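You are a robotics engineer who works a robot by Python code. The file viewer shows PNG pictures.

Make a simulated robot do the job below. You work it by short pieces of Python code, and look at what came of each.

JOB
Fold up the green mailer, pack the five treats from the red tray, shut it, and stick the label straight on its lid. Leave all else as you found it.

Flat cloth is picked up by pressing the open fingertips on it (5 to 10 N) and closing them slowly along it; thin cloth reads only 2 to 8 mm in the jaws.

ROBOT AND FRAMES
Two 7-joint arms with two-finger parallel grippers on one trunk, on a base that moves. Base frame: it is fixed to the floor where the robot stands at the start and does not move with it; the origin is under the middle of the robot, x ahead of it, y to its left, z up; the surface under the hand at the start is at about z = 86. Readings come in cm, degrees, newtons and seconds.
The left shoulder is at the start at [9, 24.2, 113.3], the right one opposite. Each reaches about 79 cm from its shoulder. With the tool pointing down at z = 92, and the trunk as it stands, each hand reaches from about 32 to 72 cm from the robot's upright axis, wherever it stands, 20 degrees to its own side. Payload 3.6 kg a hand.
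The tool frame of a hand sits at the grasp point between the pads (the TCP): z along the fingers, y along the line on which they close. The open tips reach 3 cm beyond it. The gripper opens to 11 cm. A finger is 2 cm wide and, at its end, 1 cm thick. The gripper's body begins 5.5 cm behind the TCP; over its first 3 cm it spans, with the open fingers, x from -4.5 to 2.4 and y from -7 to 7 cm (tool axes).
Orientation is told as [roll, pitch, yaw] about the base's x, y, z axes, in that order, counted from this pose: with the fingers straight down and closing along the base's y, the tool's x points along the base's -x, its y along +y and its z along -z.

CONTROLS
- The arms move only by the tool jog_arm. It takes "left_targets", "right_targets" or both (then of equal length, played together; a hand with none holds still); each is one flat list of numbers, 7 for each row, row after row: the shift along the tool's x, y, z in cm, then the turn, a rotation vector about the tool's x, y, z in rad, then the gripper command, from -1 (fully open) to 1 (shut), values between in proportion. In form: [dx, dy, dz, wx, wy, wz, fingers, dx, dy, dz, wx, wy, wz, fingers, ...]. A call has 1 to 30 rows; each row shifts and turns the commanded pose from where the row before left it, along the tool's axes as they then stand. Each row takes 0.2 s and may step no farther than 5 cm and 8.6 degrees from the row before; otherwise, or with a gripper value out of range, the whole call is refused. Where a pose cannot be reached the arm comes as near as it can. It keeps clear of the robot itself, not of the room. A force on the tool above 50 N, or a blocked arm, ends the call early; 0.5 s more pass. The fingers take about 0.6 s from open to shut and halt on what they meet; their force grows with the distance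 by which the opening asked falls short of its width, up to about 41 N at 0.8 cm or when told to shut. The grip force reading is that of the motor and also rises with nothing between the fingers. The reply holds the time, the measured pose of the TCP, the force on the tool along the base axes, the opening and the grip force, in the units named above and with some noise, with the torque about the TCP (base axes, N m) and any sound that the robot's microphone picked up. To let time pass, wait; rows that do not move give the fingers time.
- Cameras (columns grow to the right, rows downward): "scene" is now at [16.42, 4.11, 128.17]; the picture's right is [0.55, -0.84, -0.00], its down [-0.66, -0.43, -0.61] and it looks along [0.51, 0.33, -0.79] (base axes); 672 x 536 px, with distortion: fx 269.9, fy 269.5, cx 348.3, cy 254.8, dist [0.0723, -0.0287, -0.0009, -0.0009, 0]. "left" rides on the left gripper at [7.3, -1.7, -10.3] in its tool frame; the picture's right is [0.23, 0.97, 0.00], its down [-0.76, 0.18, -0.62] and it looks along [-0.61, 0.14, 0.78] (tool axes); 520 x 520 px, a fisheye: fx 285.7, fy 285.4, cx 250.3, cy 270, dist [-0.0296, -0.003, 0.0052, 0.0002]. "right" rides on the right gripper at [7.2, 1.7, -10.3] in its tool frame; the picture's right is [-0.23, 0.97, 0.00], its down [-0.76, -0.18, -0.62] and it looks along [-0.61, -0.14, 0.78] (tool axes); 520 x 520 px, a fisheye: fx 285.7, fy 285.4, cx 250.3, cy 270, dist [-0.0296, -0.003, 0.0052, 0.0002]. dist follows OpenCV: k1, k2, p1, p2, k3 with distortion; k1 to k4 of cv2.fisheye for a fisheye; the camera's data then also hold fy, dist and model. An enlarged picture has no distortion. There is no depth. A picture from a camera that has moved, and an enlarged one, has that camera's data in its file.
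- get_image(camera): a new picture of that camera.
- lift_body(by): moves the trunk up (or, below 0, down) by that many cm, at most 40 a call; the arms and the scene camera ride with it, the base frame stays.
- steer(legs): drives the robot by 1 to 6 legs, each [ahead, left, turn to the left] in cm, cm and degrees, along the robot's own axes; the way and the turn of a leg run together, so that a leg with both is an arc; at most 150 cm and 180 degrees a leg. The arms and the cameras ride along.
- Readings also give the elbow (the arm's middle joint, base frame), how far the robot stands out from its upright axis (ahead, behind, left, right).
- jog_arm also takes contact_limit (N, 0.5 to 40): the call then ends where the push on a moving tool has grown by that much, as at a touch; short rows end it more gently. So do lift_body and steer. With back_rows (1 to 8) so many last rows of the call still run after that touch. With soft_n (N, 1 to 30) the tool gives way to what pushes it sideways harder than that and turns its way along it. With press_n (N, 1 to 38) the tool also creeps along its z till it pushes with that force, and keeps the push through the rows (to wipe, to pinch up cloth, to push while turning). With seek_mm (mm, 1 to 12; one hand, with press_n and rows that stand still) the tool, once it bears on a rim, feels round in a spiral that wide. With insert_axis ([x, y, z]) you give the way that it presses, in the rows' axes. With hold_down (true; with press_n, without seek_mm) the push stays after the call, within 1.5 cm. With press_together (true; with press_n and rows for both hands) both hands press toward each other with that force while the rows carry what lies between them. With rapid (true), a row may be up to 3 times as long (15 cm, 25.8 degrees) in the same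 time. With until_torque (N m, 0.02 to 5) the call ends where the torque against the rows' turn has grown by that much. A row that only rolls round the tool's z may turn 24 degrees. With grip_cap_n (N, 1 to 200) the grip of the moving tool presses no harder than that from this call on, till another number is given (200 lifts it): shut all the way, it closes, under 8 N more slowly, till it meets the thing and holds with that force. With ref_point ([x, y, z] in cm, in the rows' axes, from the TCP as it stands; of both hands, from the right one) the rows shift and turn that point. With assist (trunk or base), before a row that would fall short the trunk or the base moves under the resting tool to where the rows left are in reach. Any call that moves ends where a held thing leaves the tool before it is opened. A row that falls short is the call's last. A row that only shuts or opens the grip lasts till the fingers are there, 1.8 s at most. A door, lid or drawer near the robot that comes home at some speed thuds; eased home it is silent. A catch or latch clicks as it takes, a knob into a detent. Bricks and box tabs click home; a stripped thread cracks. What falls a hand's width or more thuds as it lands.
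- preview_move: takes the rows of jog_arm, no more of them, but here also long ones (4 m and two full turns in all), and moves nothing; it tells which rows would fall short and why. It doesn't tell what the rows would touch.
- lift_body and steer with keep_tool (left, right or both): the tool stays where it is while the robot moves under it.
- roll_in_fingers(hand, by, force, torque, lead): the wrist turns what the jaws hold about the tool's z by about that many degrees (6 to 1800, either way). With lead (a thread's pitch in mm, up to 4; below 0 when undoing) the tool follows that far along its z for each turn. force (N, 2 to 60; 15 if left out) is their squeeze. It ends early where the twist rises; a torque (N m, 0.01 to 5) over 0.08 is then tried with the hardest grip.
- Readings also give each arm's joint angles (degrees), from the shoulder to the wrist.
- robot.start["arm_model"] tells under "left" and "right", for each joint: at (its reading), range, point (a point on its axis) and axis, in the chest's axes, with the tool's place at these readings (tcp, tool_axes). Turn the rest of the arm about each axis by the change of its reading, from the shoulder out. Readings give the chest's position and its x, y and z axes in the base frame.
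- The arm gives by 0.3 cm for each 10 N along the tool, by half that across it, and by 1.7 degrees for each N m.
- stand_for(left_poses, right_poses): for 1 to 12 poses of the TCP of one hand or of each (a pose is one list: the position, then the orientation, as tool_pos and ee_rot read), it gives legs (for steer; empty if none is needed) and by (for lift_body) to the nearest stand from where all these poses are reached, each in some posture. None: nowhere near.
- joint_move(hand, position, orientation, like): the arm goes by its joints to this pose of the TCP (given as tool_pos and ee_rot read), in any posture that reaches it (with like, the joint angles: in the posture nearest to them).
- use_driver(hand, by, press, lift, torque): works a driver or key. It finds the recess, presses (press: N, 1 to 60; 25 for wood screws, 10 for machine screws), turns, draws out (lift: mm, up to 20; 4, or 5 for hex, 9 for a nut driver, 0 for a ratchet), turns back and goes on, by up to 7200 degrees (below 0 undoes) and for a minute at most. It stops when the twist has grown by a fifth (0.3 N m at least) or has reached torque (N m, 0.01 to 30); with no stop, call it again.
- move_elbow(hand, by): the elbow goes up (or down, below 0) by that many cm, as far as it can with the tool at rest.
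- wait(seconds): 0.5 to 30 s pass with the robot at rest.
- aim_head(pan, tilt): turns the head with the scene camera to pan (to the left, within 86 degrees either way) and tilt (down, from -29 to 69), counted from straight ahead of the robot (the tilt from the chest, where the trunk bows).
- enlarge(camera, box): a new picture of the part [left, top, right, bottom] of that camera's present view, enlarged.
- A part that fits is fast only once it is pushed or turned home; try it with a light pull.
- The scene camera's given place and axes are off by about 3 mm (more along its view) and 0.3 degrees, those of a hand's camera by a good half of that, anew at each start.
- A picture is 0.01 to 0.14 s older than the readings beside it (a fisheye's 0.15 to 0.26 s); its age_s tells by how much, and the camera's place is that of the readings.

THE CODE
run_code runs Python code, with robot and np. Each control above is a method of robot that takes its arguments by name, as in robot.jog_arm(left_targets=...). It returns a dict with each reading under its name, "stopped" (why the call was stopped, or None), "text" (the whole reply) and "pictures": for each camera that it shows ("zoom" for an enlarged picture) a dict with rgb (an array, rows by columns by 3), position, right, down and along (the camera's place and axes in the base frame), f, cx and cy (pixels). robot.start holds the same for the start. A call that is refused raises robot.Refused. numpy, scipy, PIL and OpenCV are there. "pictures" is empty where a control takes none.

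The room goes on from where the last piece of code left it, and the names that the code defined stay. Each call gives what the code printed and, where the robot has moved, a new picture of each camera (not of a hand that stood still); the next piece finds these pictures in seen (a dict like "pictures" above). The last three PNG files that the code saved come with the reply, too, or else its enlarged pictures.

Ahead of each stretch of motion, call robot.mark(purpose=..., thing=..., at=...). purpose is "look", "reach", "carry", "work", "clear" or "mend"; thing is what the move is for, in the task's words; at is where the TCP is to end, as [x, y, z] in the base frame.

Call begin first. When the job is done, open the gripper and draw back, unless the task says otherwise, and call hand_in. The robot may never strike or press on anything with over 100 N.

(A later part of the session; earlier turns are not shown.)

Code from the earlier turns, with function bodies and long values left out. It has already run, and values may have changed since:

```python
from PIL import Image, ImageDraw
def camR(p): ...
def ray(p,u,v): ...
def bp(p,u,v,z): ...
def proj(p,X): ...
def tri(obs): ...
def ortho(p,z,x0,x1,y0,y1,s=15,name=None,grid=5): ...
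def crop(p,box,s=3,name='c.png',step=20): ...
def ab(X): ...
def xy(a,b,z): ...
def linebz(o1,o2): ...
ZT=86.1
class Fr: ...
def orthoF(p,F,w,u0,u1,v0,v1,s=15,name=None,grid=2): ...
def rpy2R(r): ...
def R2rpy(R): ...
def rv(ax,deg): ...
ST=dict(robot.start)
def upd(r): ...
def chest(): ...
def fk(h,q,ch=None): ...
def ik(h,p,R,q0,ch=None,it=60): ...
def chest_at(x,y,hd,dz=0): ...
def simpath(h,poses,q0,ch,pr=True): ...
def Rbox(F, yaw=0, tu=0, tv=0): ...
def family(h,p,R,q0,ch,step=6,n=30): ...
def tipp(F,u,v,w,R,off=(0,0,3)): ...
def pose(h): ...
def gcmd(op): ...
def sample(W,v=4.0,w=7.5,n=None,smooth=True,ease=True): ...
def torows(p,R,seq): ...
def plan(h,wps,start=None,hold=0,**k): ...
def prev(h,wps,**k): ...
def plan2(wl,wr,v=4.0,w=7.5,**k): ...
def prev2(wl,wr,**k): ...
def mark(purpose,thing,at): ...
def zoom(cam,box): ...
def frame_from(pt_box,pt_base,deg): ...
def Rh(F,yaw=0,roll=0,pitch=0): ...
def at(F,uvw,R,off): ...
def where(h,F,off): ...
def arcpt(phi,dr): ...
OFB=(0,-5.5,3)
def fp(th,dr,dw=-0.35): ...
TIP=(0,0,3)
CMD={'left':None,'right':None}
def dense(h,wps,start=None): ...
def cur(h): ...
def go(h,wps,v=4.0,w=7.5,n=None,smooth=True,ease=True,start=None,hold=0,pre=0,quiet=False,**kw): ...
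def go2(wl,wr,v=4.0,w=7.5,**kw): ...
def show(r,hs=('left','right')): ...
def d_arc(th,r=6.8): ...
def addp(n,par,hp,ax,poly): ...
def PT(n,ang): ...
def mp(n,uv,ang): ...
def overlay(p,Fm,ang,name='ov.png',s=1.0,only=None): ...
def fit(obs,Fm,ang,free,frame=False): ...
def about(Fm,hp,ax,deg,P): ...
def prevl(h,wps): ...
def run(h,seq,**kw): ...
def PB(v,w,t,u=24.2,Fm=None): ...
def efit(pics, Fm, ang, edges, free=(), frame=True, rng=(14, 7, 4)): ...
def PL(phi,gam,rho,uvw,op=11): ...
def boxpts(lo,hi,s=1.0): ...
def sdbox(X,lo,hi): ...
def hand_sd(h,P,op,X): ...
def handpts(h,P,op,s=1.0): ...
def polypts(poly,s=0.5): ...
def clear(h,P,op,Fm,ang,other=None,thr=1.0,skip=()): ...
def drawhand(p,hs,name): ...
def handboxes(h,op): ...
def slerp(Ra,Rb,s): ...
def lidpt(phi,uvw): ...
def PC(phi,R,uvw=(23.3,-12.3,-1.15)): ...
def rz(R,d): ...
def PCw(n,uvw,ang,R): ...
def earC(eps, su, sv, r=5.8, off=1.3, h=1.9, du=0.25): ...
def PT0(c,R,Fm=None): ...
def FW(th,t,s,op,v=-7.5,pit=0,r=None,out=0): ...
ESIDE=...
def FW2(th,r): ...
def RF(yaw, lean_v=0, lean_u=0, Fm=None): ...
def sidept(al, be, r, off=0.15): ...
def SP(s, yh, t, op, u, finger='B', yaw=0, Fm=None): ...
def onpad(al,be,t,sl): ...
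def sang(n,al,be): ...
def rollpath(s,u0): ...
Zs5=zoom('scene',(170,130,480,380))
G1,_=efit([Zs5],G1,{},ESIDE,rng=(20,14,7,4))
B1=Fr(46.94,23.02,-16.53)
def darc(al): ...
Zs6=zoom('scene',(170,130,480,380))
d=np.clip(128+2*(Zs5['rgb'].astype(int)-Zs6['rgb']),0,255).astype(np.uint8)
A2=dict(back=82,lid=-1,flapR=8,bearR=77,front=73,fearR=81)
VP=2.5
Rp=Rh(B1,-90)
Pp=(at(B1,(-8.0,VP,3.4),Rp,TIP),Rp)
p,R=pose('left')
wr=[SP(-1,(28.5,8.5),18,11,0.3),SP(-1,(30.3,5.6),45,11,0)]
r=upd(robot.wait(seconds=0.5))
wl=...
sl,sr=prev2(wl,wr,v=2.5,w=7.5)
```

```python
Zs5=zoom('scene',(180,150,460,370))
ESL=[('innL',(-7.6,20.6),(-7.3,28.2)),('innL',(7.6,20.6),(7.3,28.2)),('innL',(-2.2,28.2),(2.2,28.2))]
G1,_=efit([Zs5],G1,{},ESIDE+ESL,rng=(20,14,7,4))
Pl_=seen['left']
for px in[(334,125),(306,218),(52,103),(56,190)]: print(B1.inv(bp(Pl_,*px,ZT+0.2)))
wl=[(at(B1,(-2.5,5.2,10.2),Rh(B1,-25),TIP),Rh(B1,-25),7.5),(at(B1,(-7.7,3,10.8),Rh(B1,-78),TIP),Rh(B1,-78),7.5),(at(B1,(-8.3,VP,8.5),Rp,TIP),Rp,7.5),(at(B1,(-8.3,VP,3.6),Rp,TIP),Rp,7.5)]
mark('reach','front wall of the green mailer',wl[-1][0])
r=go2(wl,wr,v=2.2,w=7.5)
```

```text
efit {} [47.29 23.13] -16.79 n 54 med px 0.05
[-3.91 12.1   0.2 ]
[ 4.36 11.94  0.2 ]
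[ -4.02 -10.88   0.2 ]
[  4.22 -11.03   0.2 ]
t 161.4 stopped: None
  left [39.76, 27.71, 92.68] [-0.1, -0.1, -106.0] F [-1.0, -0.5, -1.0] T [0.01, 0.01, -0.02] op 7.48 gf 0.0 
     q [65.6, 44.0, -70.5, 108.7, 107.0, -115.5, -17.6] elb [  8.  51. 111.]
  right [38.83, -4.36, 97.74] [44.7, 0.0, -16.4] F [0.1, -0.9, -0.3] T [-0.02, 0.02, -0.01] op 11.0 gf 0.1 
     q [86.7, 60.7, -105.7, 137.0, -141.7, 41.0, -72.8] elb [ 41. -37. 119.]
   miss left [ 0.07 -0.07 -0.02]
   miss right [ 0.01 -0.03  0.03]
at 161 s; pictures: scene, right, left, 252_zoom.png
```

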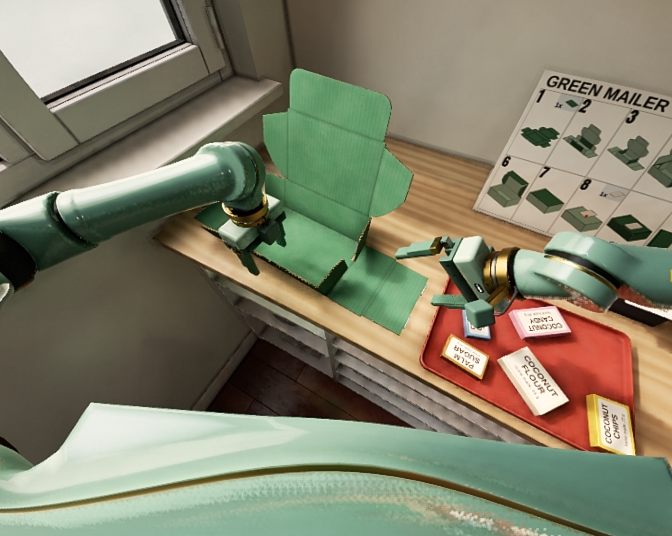

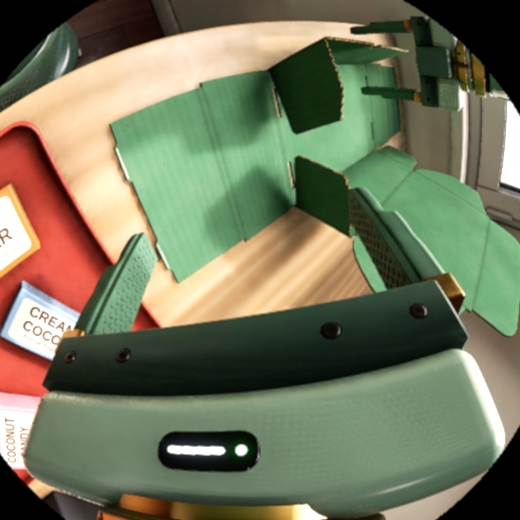

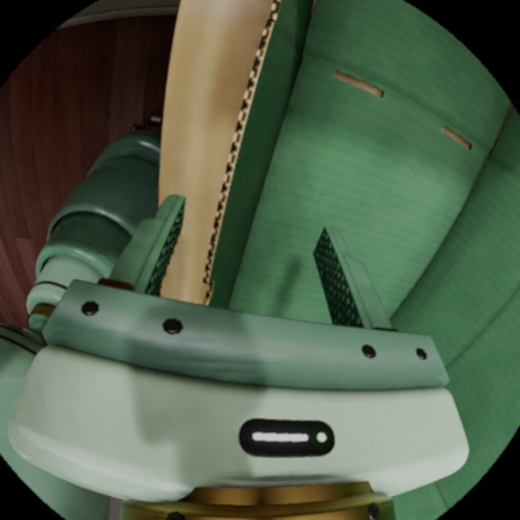

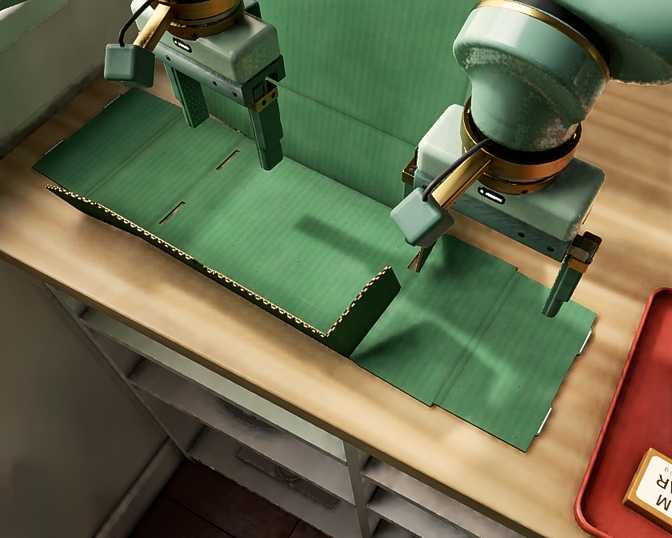

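```python
Zi=zoom('scene',(500,60,672,200))
p,R=cur('left')
mark('reach','front wall of the green mailer',p)
r=go('left',[(p,R,2.0),(p,R,0)],n=6,ease=False,hold=3,grip_cap_n=28)
Zs5=zoom('scene',(180,150,460,370))
G1,_=efit([Zs5],G1,{},ESIDE,rng=(25,14,7,4))
```

```text
t 165.0 stopped: None
  left [39.71, 27.71, 92.68] [-0.1, 0.2, -106.2] F [0.6, 0.0, 1.8] T [-0.03, -0.04, 0.05] op 0.27 gf 24.7 
     q [65.6, 44.1, -70.6, 109.0, 106.8, -115.5, -17.6] elb [  8.  51. 111.]
  * left_mean force [-0.06, 0.05, 0.2]
  * right_mean force [-0.07, 0.07, -0.01]
   rows 9 miss [ 0.02 -0.07 -0.02] 0.4 deg
efit {} [47.03 23.31] -16.24 n 32 med px 0.06
at 165 s; pictures: scene, left, 255_zoom.png, 257_zoom.png
```

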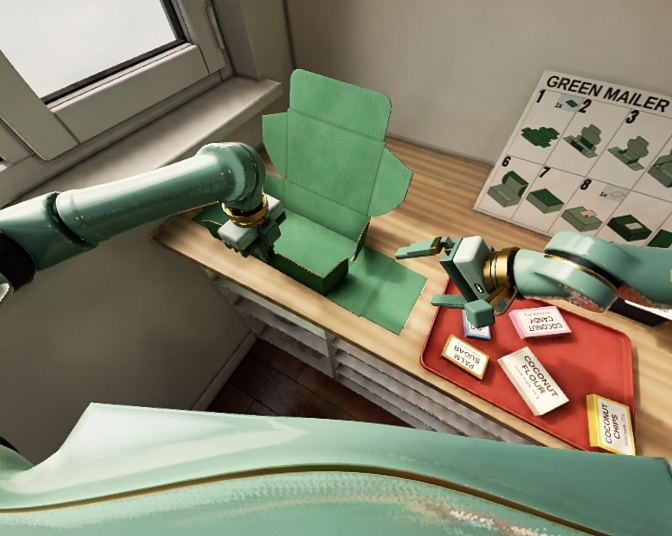

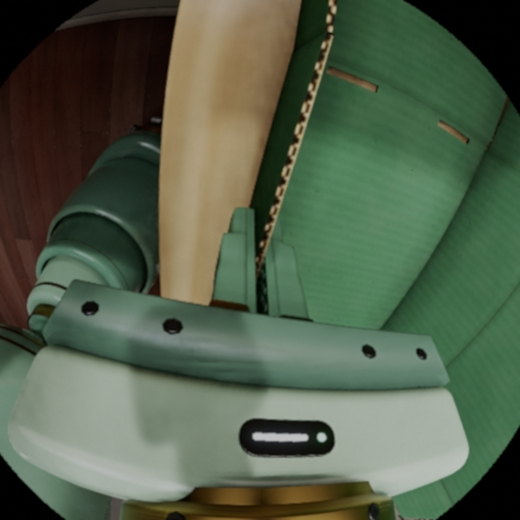

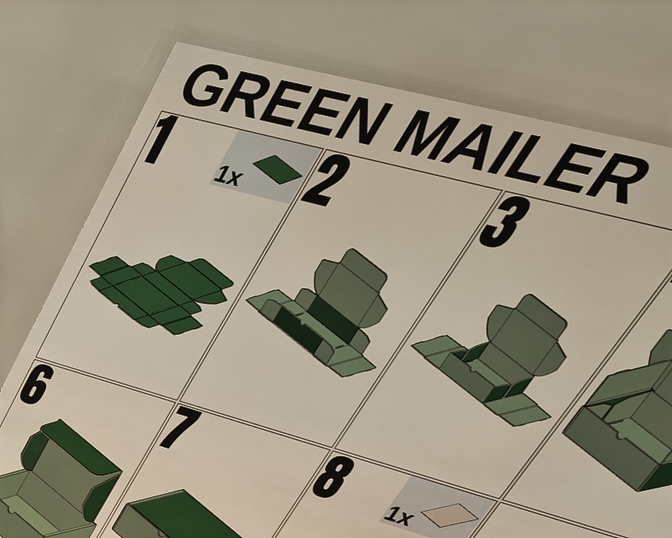

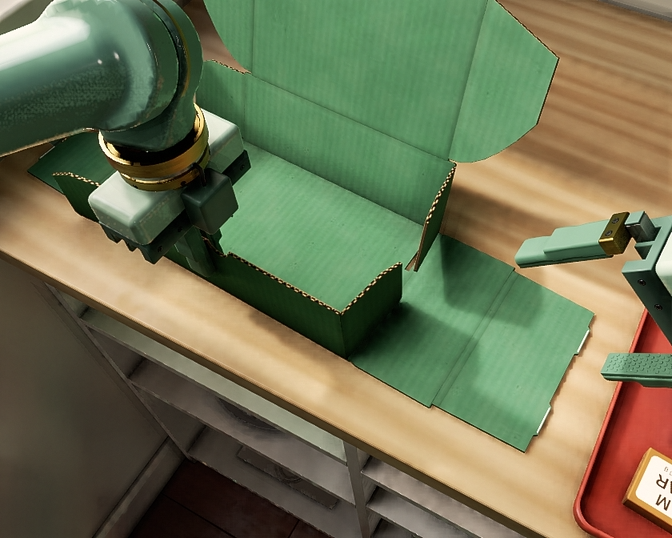

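```python
B1=Fr(46.68,23.27,-16.24)
PL0=cur('left'); print(B1.inv(PL0[0]))
def hold_pose(wall,tilt,s=-1):
    P=about(B1,(-7.9,0,0.15),(0,1,0),wall-90,PL0)
    return about(B1,(0,-s*12.8,0),(s,0,0),tilt,P)
w=hold_pose(80,6.5); print(B1.inv(w[0]),w[1][:,2]@B1.R)
mark('work','green mailer',w[0])
r=go('left',[hold_pose(85,3),w],v=1,w=3,hold=1)
Zs5=zoom('scene',(180,150,460,370))
Zr=zoom('right',(60,90,300,330))
```

```text
[-7.97  2.37  6.6 ]
[-9.09  3.18  7.63] [ 0.17 -0.11 -0.98]
t 166.5 stopped: None
  left [38.96, 28.86, 93.71] [9.7, -5.7, -106.3] F [-0.4, -1.1, 1.3] T [0.36, -0.16, -0.05] op 0.27 gf 25.6 
     q [58.3, 52.2, -62.4, 116.4, 99.8, -102.4, -26.8] elb [  3.  53. 110.]
   rows 7 miss [ 0.12 -0.   -0.02] 0.8 deg
at 167 s; pictures: scene, left, 260_zoom.png, 261_zoom.png
```

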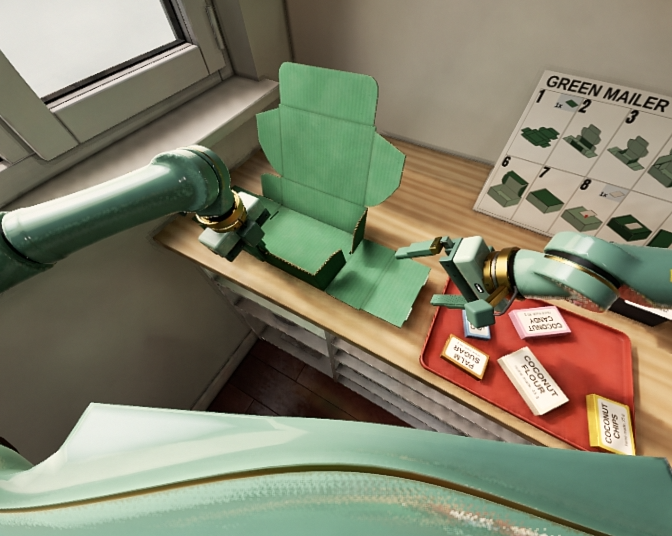

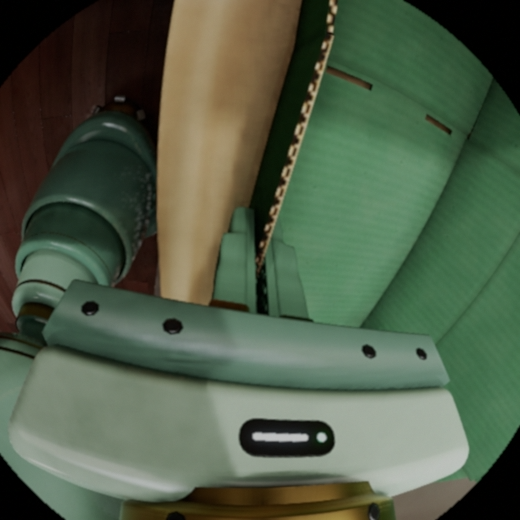

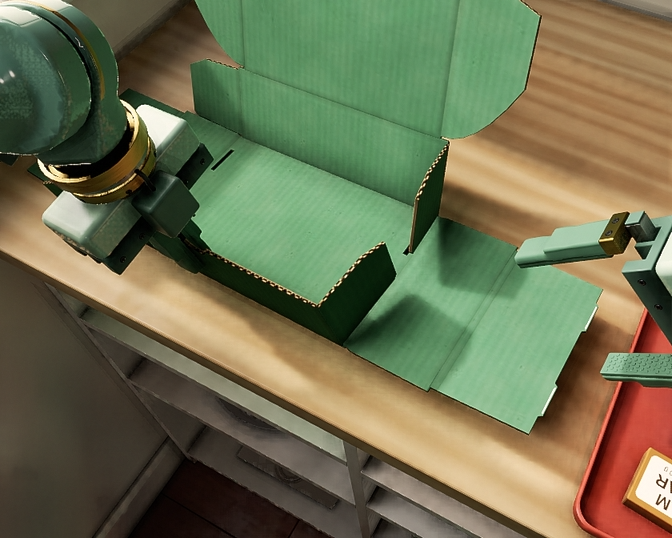

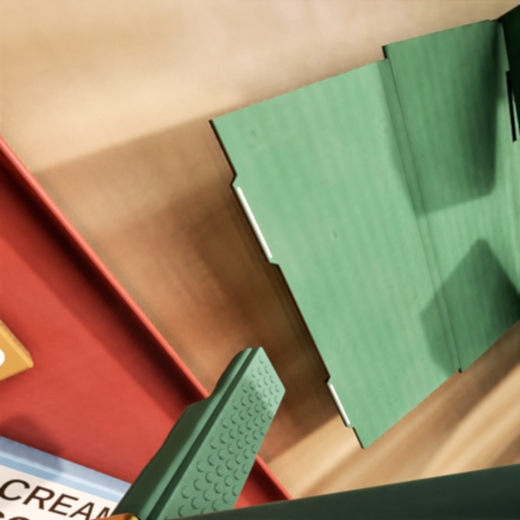

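```python
for o in([(Zr,213,120),(Zs5,529,433)],[(Zr,364,447),(Zs5,602,291)]): X,e=tri(o); print(B1.inv(X),e)
print(where('right',B1,OFB))
print(B1.inv(bp(Zr,150,327,ZT+1.8)),B1.inv(bp(Zr,205,395,ZT+1.8)))
```

```text
[ -7.21 -28.07   4.  ] [0.31 0.31]
[  8.22 -27.8    2.71] [0.07 0.07]
[  0.17 -30.52   5.65]
[ -2.19 -33.06   1.8 ] [  1.17 -32.85   1.8 ]
at 167 s; pictures: none, as the robot has not moved
```

```python
U=-0.6
wi=[SP(-1,(29.8,3.8),45,11,U),SP(-1,(28.3,2.0),45,11,U),SP(-1,(26.2,1.2),45,11,U)]
mark('reach','right side wall of the green mailer',wi[-1][0])
prevl('right',wi)
r=go('right',wi,v=1.3,w=5)
wr=[SP(-1,onpad(20,2,45,2.2),45,10.5,U),SP(-1,onpad(36,4,45,2.4),45,9,U)]
wl=[hold_pose(80,3)+(0,),hold_pose(80,0)+(0,)]
prev2(wl,wr,v=1.3,w=4)
mark('work','right side wall of the green mailer',wr[-1][0])
r=go2(wl,wr,v=1.3,w=4)
```

```text
every row is in reach
t 168.5 stopped: None
  right [39.18, -0.07, 93.36] [44.7, 0.1, -16.4] F [0.6, -0.7, -0.2] T [-0.03, -0.03, -0.02] op 11.0 gf 0.0 
     q [77.8, 50.3, -103.3, 129.3, -152.7, 42.5, -66.3] elb [ 43. -32. 114.]
   rows 8 miss [-0.09 -0.05  0.05] 0.4 deg
8 rows: every row is in reach
t 170.8 stopped: None
  left [38.86, 27.94, 92.61] [9.9, -0.4, -106.1] F [-0.3, -0.7, 2.2] T [-0.17, -0.02, -0.01] op 0.29 gf 24.9 
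     q [58.4, 50.2, -65.4, 118.3, 94.3, -105.4, -21.3] elb [  4.  52. 110.]
  right [39.85, 2.24, 99.75] [44.6, 0.0, -16.4] F [0.1, 0.3, -1.7] T [-0.02, 0.0, -0.01] op 9.06 gf 0.3 
     q [87.9, 47.0, -100.9, 132.1, -143.7, 48.7, -66.5] elb [ 44. -30. 118.]
   miss left [ 0.24 -0.15  0.02]
   miss right [-0.06  0.05  0.14]
at 171 s; pictures: scene, right, left
```

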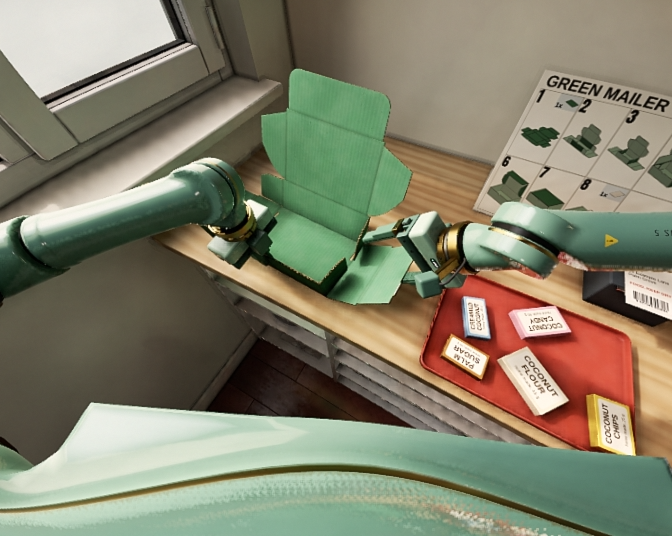

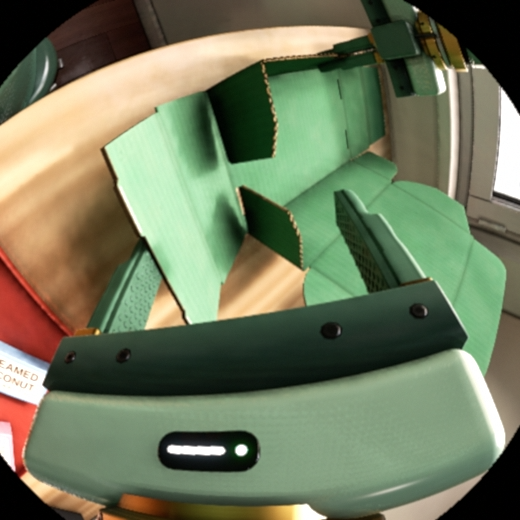

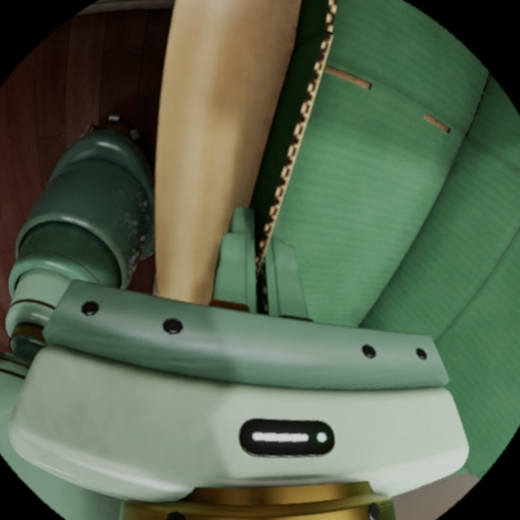

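```python
Zr=zoom('right',(80,40,360,340)); Zs5=zoom('scene',(270,200,440,330))
ang=dict(A2,front=80,**sang('R',32,14))
overlay(Zr,B1,ang,'o1.png',s=1.5,only=['base','outR','briR','innR','fearR','bearR']); overlay(Zs5,G1,ang,'o2.png',s=1.3,only=['base','outR','briR','innR','fearR','bearR','front'])
```

```text
at 171 s; pictures: o1.png, o2.png
```

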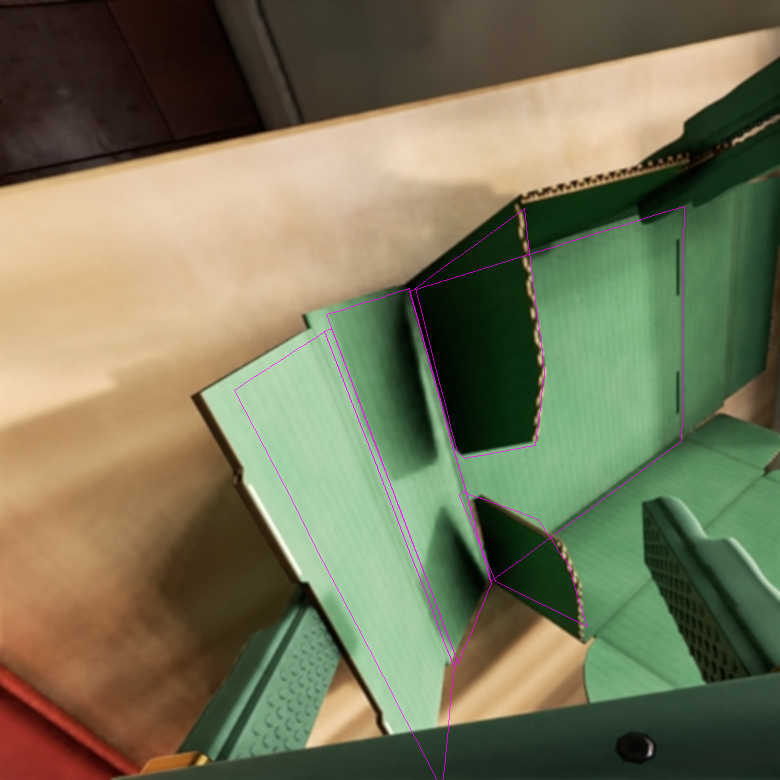

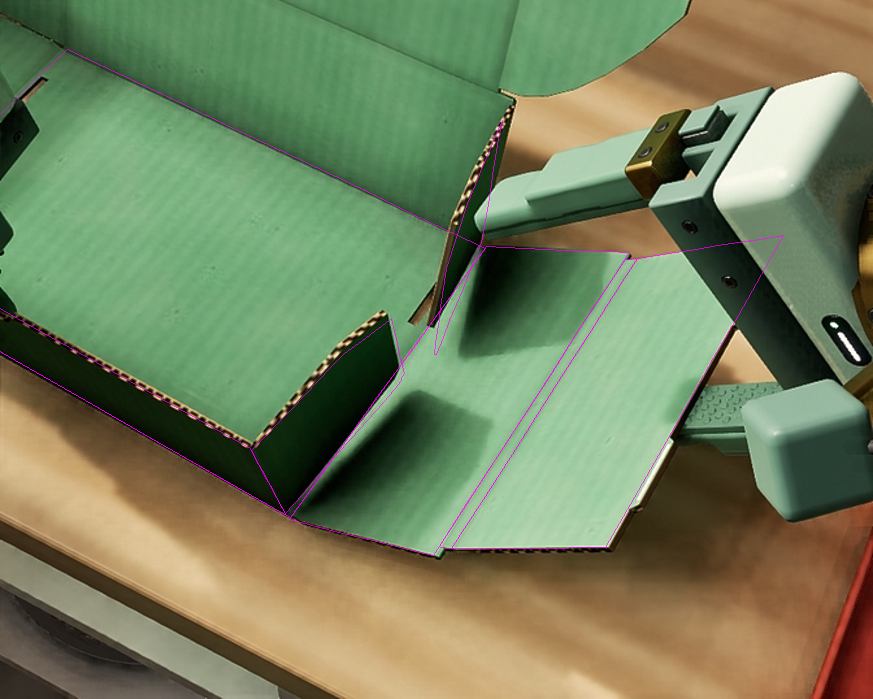

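```python
wr=[SP(-1,sidept(50,10,5.2),47,7.5,U),SP(-1,sidept(70,10,5.2),51,6.5,U),SP(-1,sidept(89,10,5.3),54,6.5,U)]
prevl('right',wr)
mark('work','right side wall of the green mailer',wr[-1][0])
r=go('right',wr,v=1.6,w=4,hold=2)
Zr=zoom('right',(80,20,400,340)); Zs5=zoom('scene',(260,180,420,320))
ang=dict(A2,front=80,bearR=90,fearR=90,**sang('R',89,10))
overlay(Zr,B1,ang,'o1.png',s=1.5,only=['base','outR','briR','innR','fearR','bearR']); overlay(Zs5,G1,ang,'o2.png',s=1.3,only=['base','outR','briR','innR','fearR','bearR','front'])
```

```text
every row is in reach
t 173.3 stopped: None
  right [42.6, 11.7, 104.42] [53.9, 0.1, -16.2] F [0.1, -0.5, 0.6] T [-0.04, 0.04, 0.03] op 6.49 gf 0.0 
     q [88.6, 32.4, -94.0, 120.8, -144.8, 46.6, -60.4] elb [ 46. -22. 118.]
  * left_mean force [-0.46, 0.87, 2.14]
  * right_mean force [-0.31, -0.65, 0.5]
   rows 12 miss [-0.13 -0.14  0.07] 0.1 deg
at 173 s; pictures: scene, right, o1.png, o2.png
```

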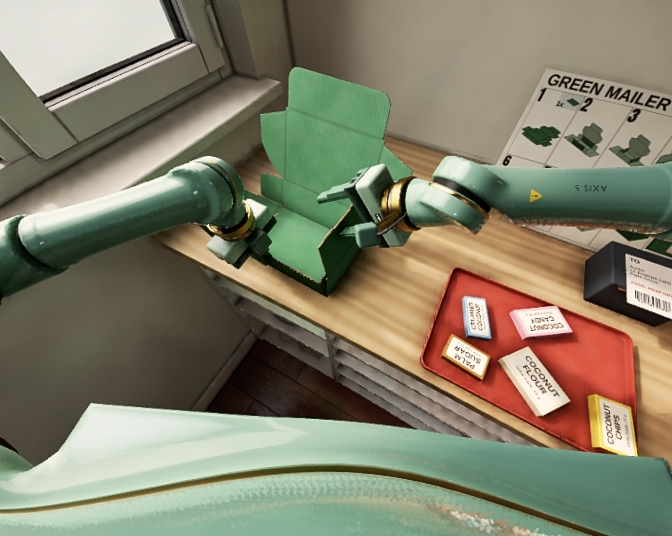

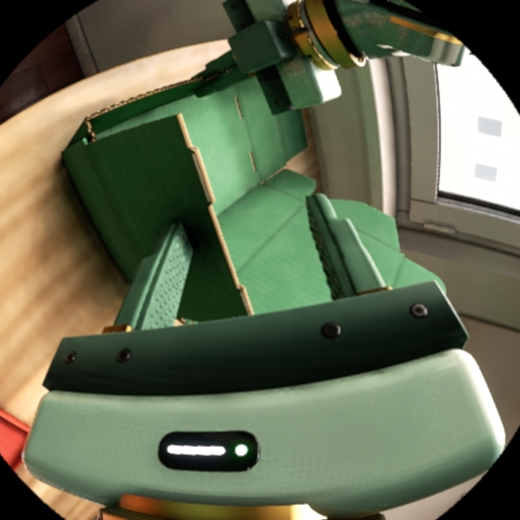

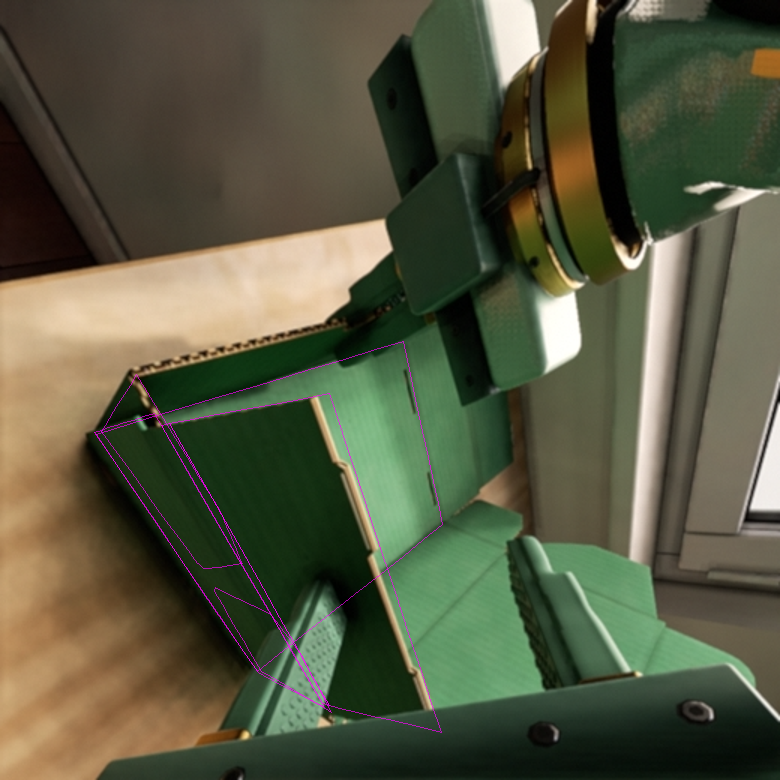

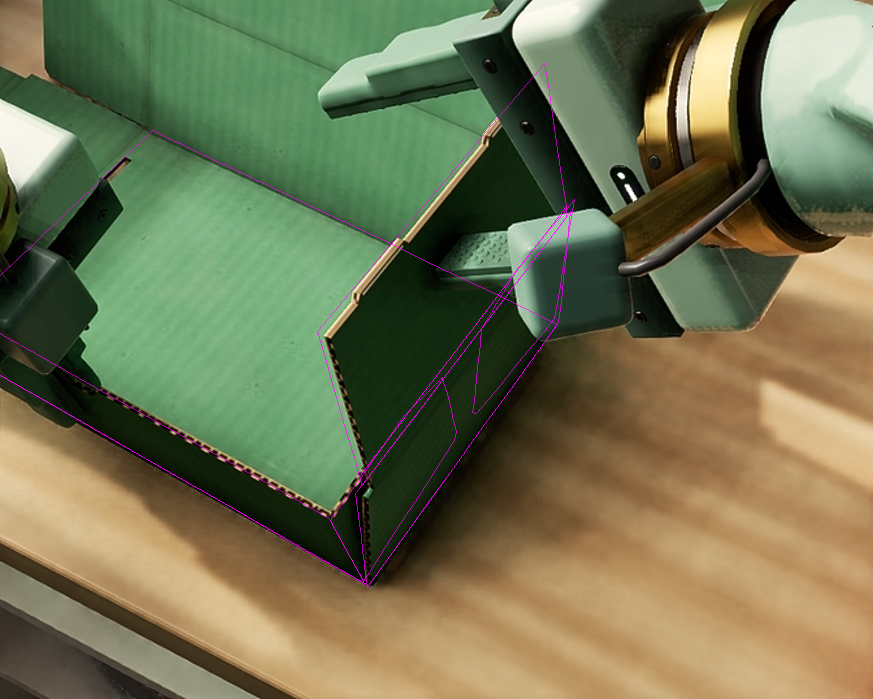

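```python
wl=[hold_pose(87,0)+(0,),hold_pose(89.5,0)+(0,)]
wr=[SP(-1,sidept(90,16,5.2),55,6.5,U),SP(-1,sidept(91,32,5.1),56,6.5,U),SP(-1,sidept(91,54,4.9),54,6.5,U)]
mark('work','right side wall of the green mailer',wr[-1][0])
r=go2(wl,wr,v=0.8,w=2.5)
r=upd(robot.wait(seconds=0.5)); show(r)
Zr=zoom('right',(80,20,400,340)); Zs5=zoom('scene',(260,180,420,320))
ang=dict(A2,front=90,bearR=90,fearR=90,**sang('R',91,54))
overlay(Zr,B1,ang,'o1.png',s=1.5,only=['base','outR','briR','innR','fearR','bearR']); overlay(Zs5,G1,ang,'o2.png',s=1.3,only=['base','outR','briR','innR','fearR','bearR','front'])
```

```text
t 175.3 stopped: None
  left [39.53, 27.82, 92.78] [0.7, -0.4, -105.9] F [1.7, -0.6, 3.7] T [-0.25, -0.06, 0.03] op 0.29 gf 25.3 
     q [65.4, 44.8, -69.9, 110.1, 106.6, -114.9, -17.5] elb [  8.  51. 111.]
  right [43.57, 15.33, 102.2] [54.0, -0.3, -16.4] F [0.0, 0.8, 4.4] T [0.03, -0.02, 0.02] op 6.41 gf 0.0 
     q [85.5, 25.6, -94.3, 113.1, -147.7, 45.5, -60.1] elb [ 46. -19. 116.]
   miss left [-0.11  0.03  0.08]
   miss right [-0.21 -0.14  0.25]
t 175.8 stopped: None
  left [39.53, 27.82, 92.78] [0.7, -0.4, -105.9] F [1.7, 0.5, 2.2] T [-0.21, -0.1, 0.07] op 0.29 gf 25.0 
     q [65.4, 44.8, -69.9, 110.1, 106.6, -114.9, -17.5] elb [  8.  51. 111.]
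  right [43.58, 15.36, 102.18] [53.9, -0.2, -16.4] F [-0.4, 0.0, 3.2] T [-0.02, 0.02, 0.04] op 6.42 gf 0.1 
     q [85.6, 25.5, -94.3, 113.0, -147.5, 45.5, -60.1] elb [ 46. -18. 116.]
  * left_mean force [1.03, 0.1, 2.91]
  * right_mean force [-0.13, 0.13, 4.34]
at 176 s; pictures: scene, right, left, o1.png, o2.png
```

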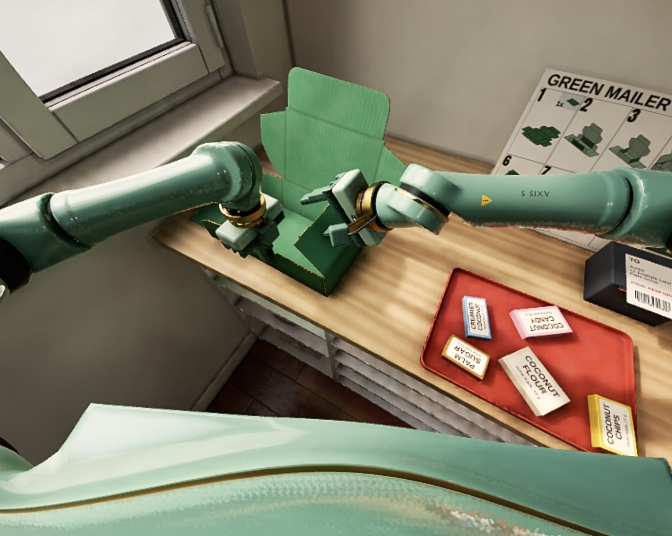

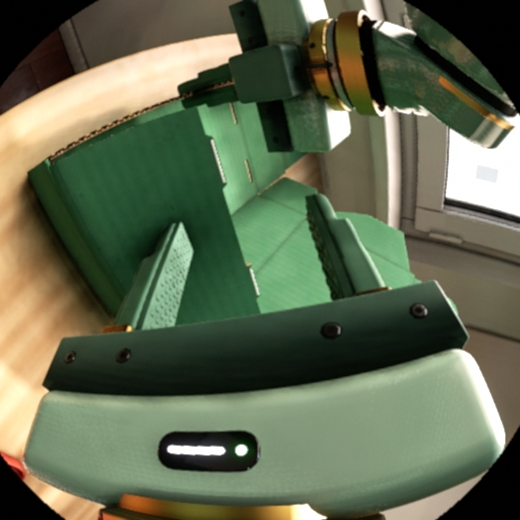

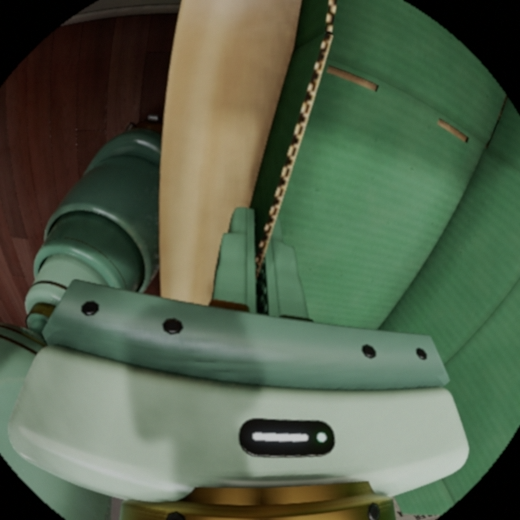

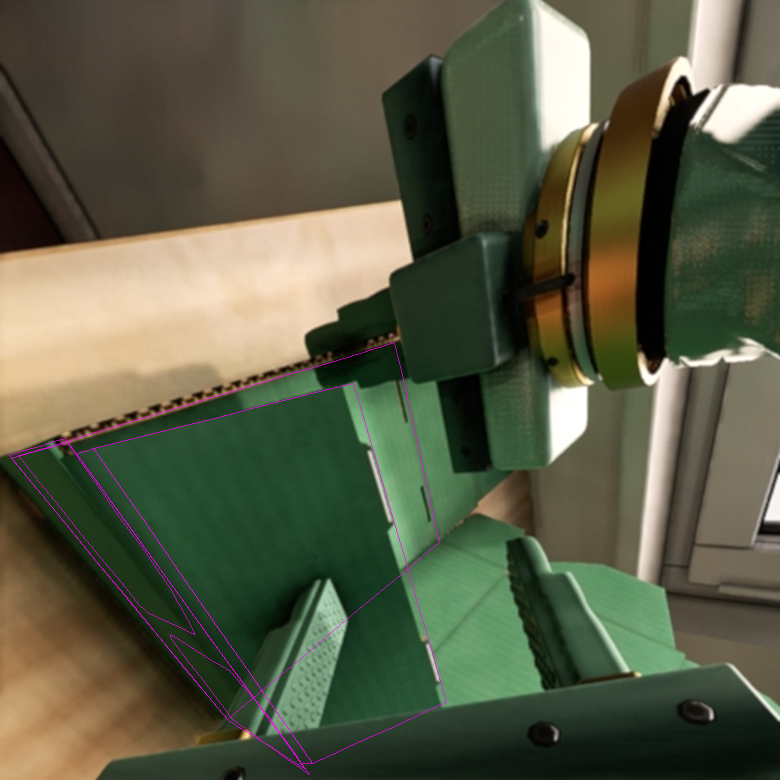

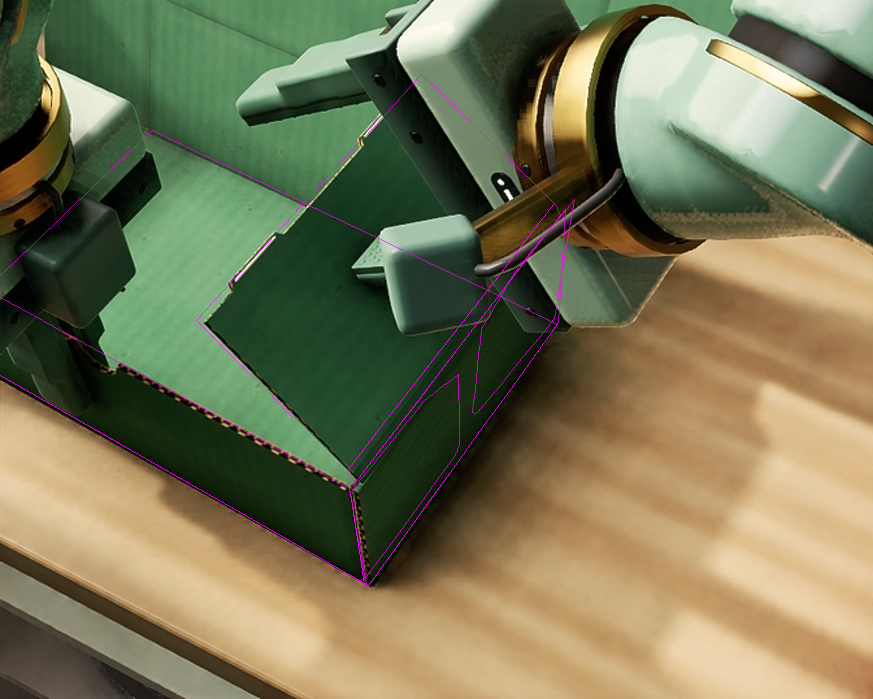

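```python
def viaB(be,t,op,r=3.9):
    tt=np.radians(t); return SP(-1,sidept(90,be,r)+0.85*np.array([-np.cos(tt),np.sin(tt)]),t,op,U)
def viaA(be,t,op=None,r=5.6,yB=12.5,s=-1,u=None):
    A=sidept(90,be,r); return SP(s,A,t,op if op is not None else (yB-A[0])/np.cos(np.radians(t)),U if u is None else u,'A')
st=[(66,viaB(66,42,3.5)),(80,viaB(80,22,1.2)),(90,viaB(90,4,0.9)),(92,viaA(92,-5,1.0)),(92,viaA(92,-5,6.9))]
st2=[(92,viaA(92,-5,6.9)),(106,viaA(106,-2,yB=12.7)),(122,viaA(122,0)),(138,viaA(138,0)),(152,viaA(152,0,r=5.7))]
for be,w in st+st2: print(be,round(w[2],1),clear('right',w[:2],w[2],B1,dict(A2,back=88,front=90,bearR=90,fearR=90,**sang('R',90,be)),other=('left',pose('left'),0.3),thr=0.6,skip=('fearR','bearR')))
prevl('right',[w for _,w in st+st2])
mark('work','right side wall of the green mailer',st[-1][1][0])
r=go('right',[w for _,w in st[:4]],v=0.8,w=5)
r=go('right',[st[4][1]],n=8,hold=2)
Zr=zoom('right',(80,20,460,340)); Zs5=zoom('scene',(260,180,420,320))
```

```text
66 3.5 ['fB/innR 0.1']
80 1.2 ['fA/innR 0.6', 'fB/innR 0.1']
90 0.9 ['fA/innR 0.2', 'fB/innR 0.1', 'body/OTHER 0.2']
92 1.0 ['fA/innR 0.0', 'fB/innR 0.2', 'body/OTHER -1.2', 'neck/OTHER 0.6', 'cam/OTHER 0.6', 'brk/OTHER 0.5']
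92 6.9 ['fA/innR 0.0']
92 6.9 ['fA/innR 0.0']
106 6.5 ['fB/outR 0.5', 'fB/briR 0.5', 'fA/innR 0.1']
122 5.7 ['fB/outR 0.3', 'sB/outR 0.4', 'fB/briR 0.3', 'sB/briR 0.4', 'fA/innR 0.1']
138 4.8 ['fB/outR 0.4', 'sB/outR 0.4', 'sB/briR 0.3', 'fA/innR 0.1']
152 3.8 ['fB/outR 0.3', 'sB/outR 0.3', 'sB/briR 0.3', 'fA/innR 0.2']
every row is in reach
t 179.0 stopped: None
  right [44.18, 17.39, 97.78] [-4.8, 0.1, -16.5] F [0.5, 3.8, 7.8] T [0.2, -0.05, 0.01] op 1.01 gf 1.5 
     q [103.4, -12.2, -111.6, 63.5, -100.0, 92.5, -109.4] elb [ 39.   0. 125.]
   rows 14 miss [-0.16  0.02  0.29] 0.3 deg
t 181.1 stopped: None
  right [43.28, 14.49, 98.08] [-4.7, 0.1, -16.4] F [0.7, 2.0, 3.5] T [0.2, -0.12, 0.0] op 6.91 gf 1.1 
     q [104.8, -6.2, -111.2, 74.1, -101.1, 90.4, -104.1] elb [ 41.  -2. 126.]
  * left_mean force [1.08, -0.6, 3.54]
  * right_mean force [-0.07, 2.04, 3.71]
   rows 10 miss [-0.24 -0.06  0.33] 0.4 deg
at 181 s; pictures: scene, right, 283_zoom.png, 284_zoom.png
```

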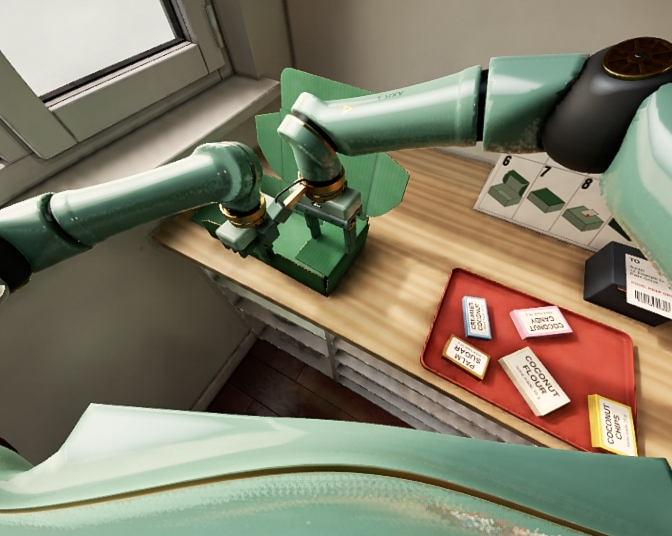

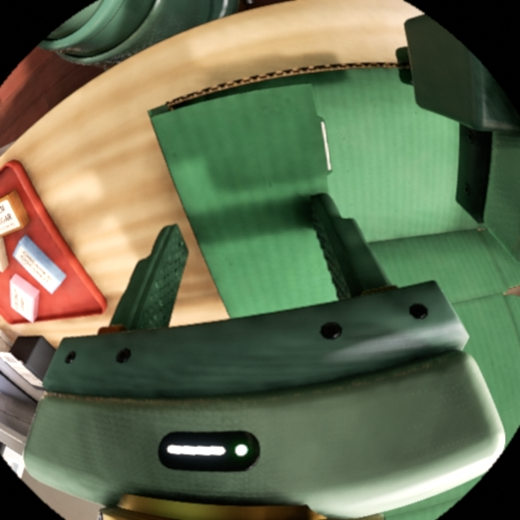

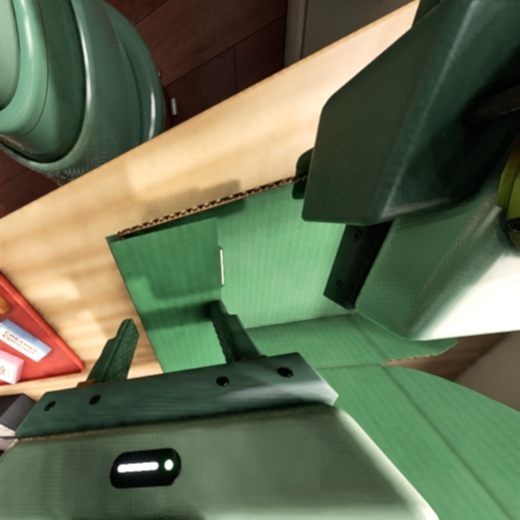

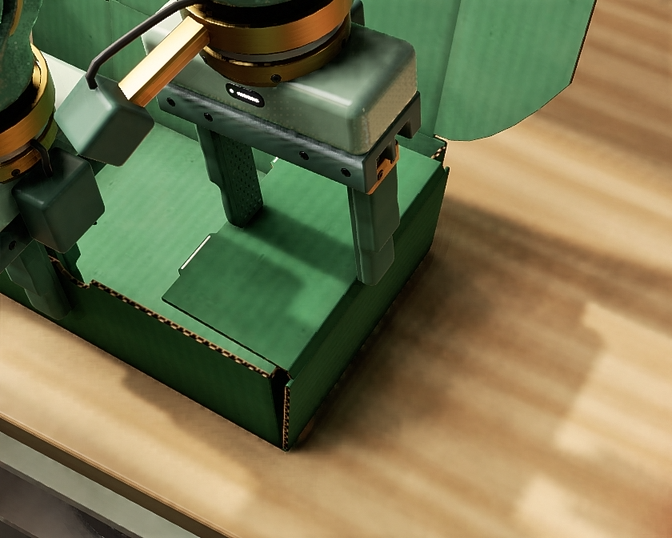

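```python
Pr=seen['right']; Zr=zoom('right',(130,70,350,330))
for o in([(Pr,149,112),(Zs5,289,375)],[(Pr,311,85),(Zs5,163,300)]): X,e=tri(o); print(B1.inv(X),e)
print('B',where('right',B1,(0,-3.45,3)),'A',where('right',B1,(0,3.45,3)))
for px in[(149,112),(230,317),(190,215),(311,85),(329,190)]: print(px,B1.inv(bp(Pr,*px,ZT+8.1)))
c=where('right',B1,(0,-3.45,3)); print('B pad in cam',B1.inv(bp(Pr,178,225,ZT+c[2])),B1.inv(bp(Pr,187,250,ZT+c[2])))
```

```text
[ -7.77 -12.96   9.04] [0.22 0.22]
[-7.29 -5.39  8.97] [0.08 0.08]
B [ -0.82 -13.06   9.27] A [-0.81 -6.19  8.71]
(149, 112) [ -7.96 -13.27   8.1 ]
(230, 317) [  7.26 -13.14   8.1 ]
(190, 215) [ -1.55 -13.06   8.1 ]
(311, 85) [-7.31 -5.24  8.1 ]
(329, 190) [-1.64 -5.16  8.1 ]
B pad in cam [ -1.65 -13.43   9.27] [  0.04 -13.52   9.27]
at 181 s; pictures: 286_zoom.png
```

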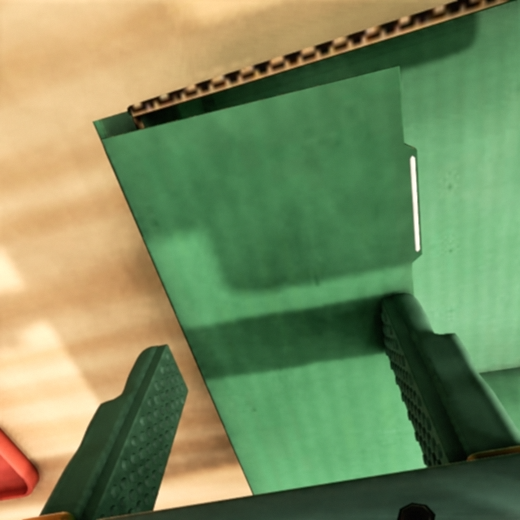

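```python
import inspect
from PIL import Image
P={}
for c in ['scene','left','right']:
    r=robot.get_image(camera=c)
    P[c]=r['pictures'][c]
    Image.fromarray(P[c]['rgb']).resize((P[c]['rgb'].shape[1]*2,P[c]['rgb'].shape[0]*2),Image.LANCZOS).save(f'/tmp/c_{c}.png')
print(r['text'])
```

```text
taken
at 181 s; pictures: c_scene.png, c_left.png, c_right.png
```

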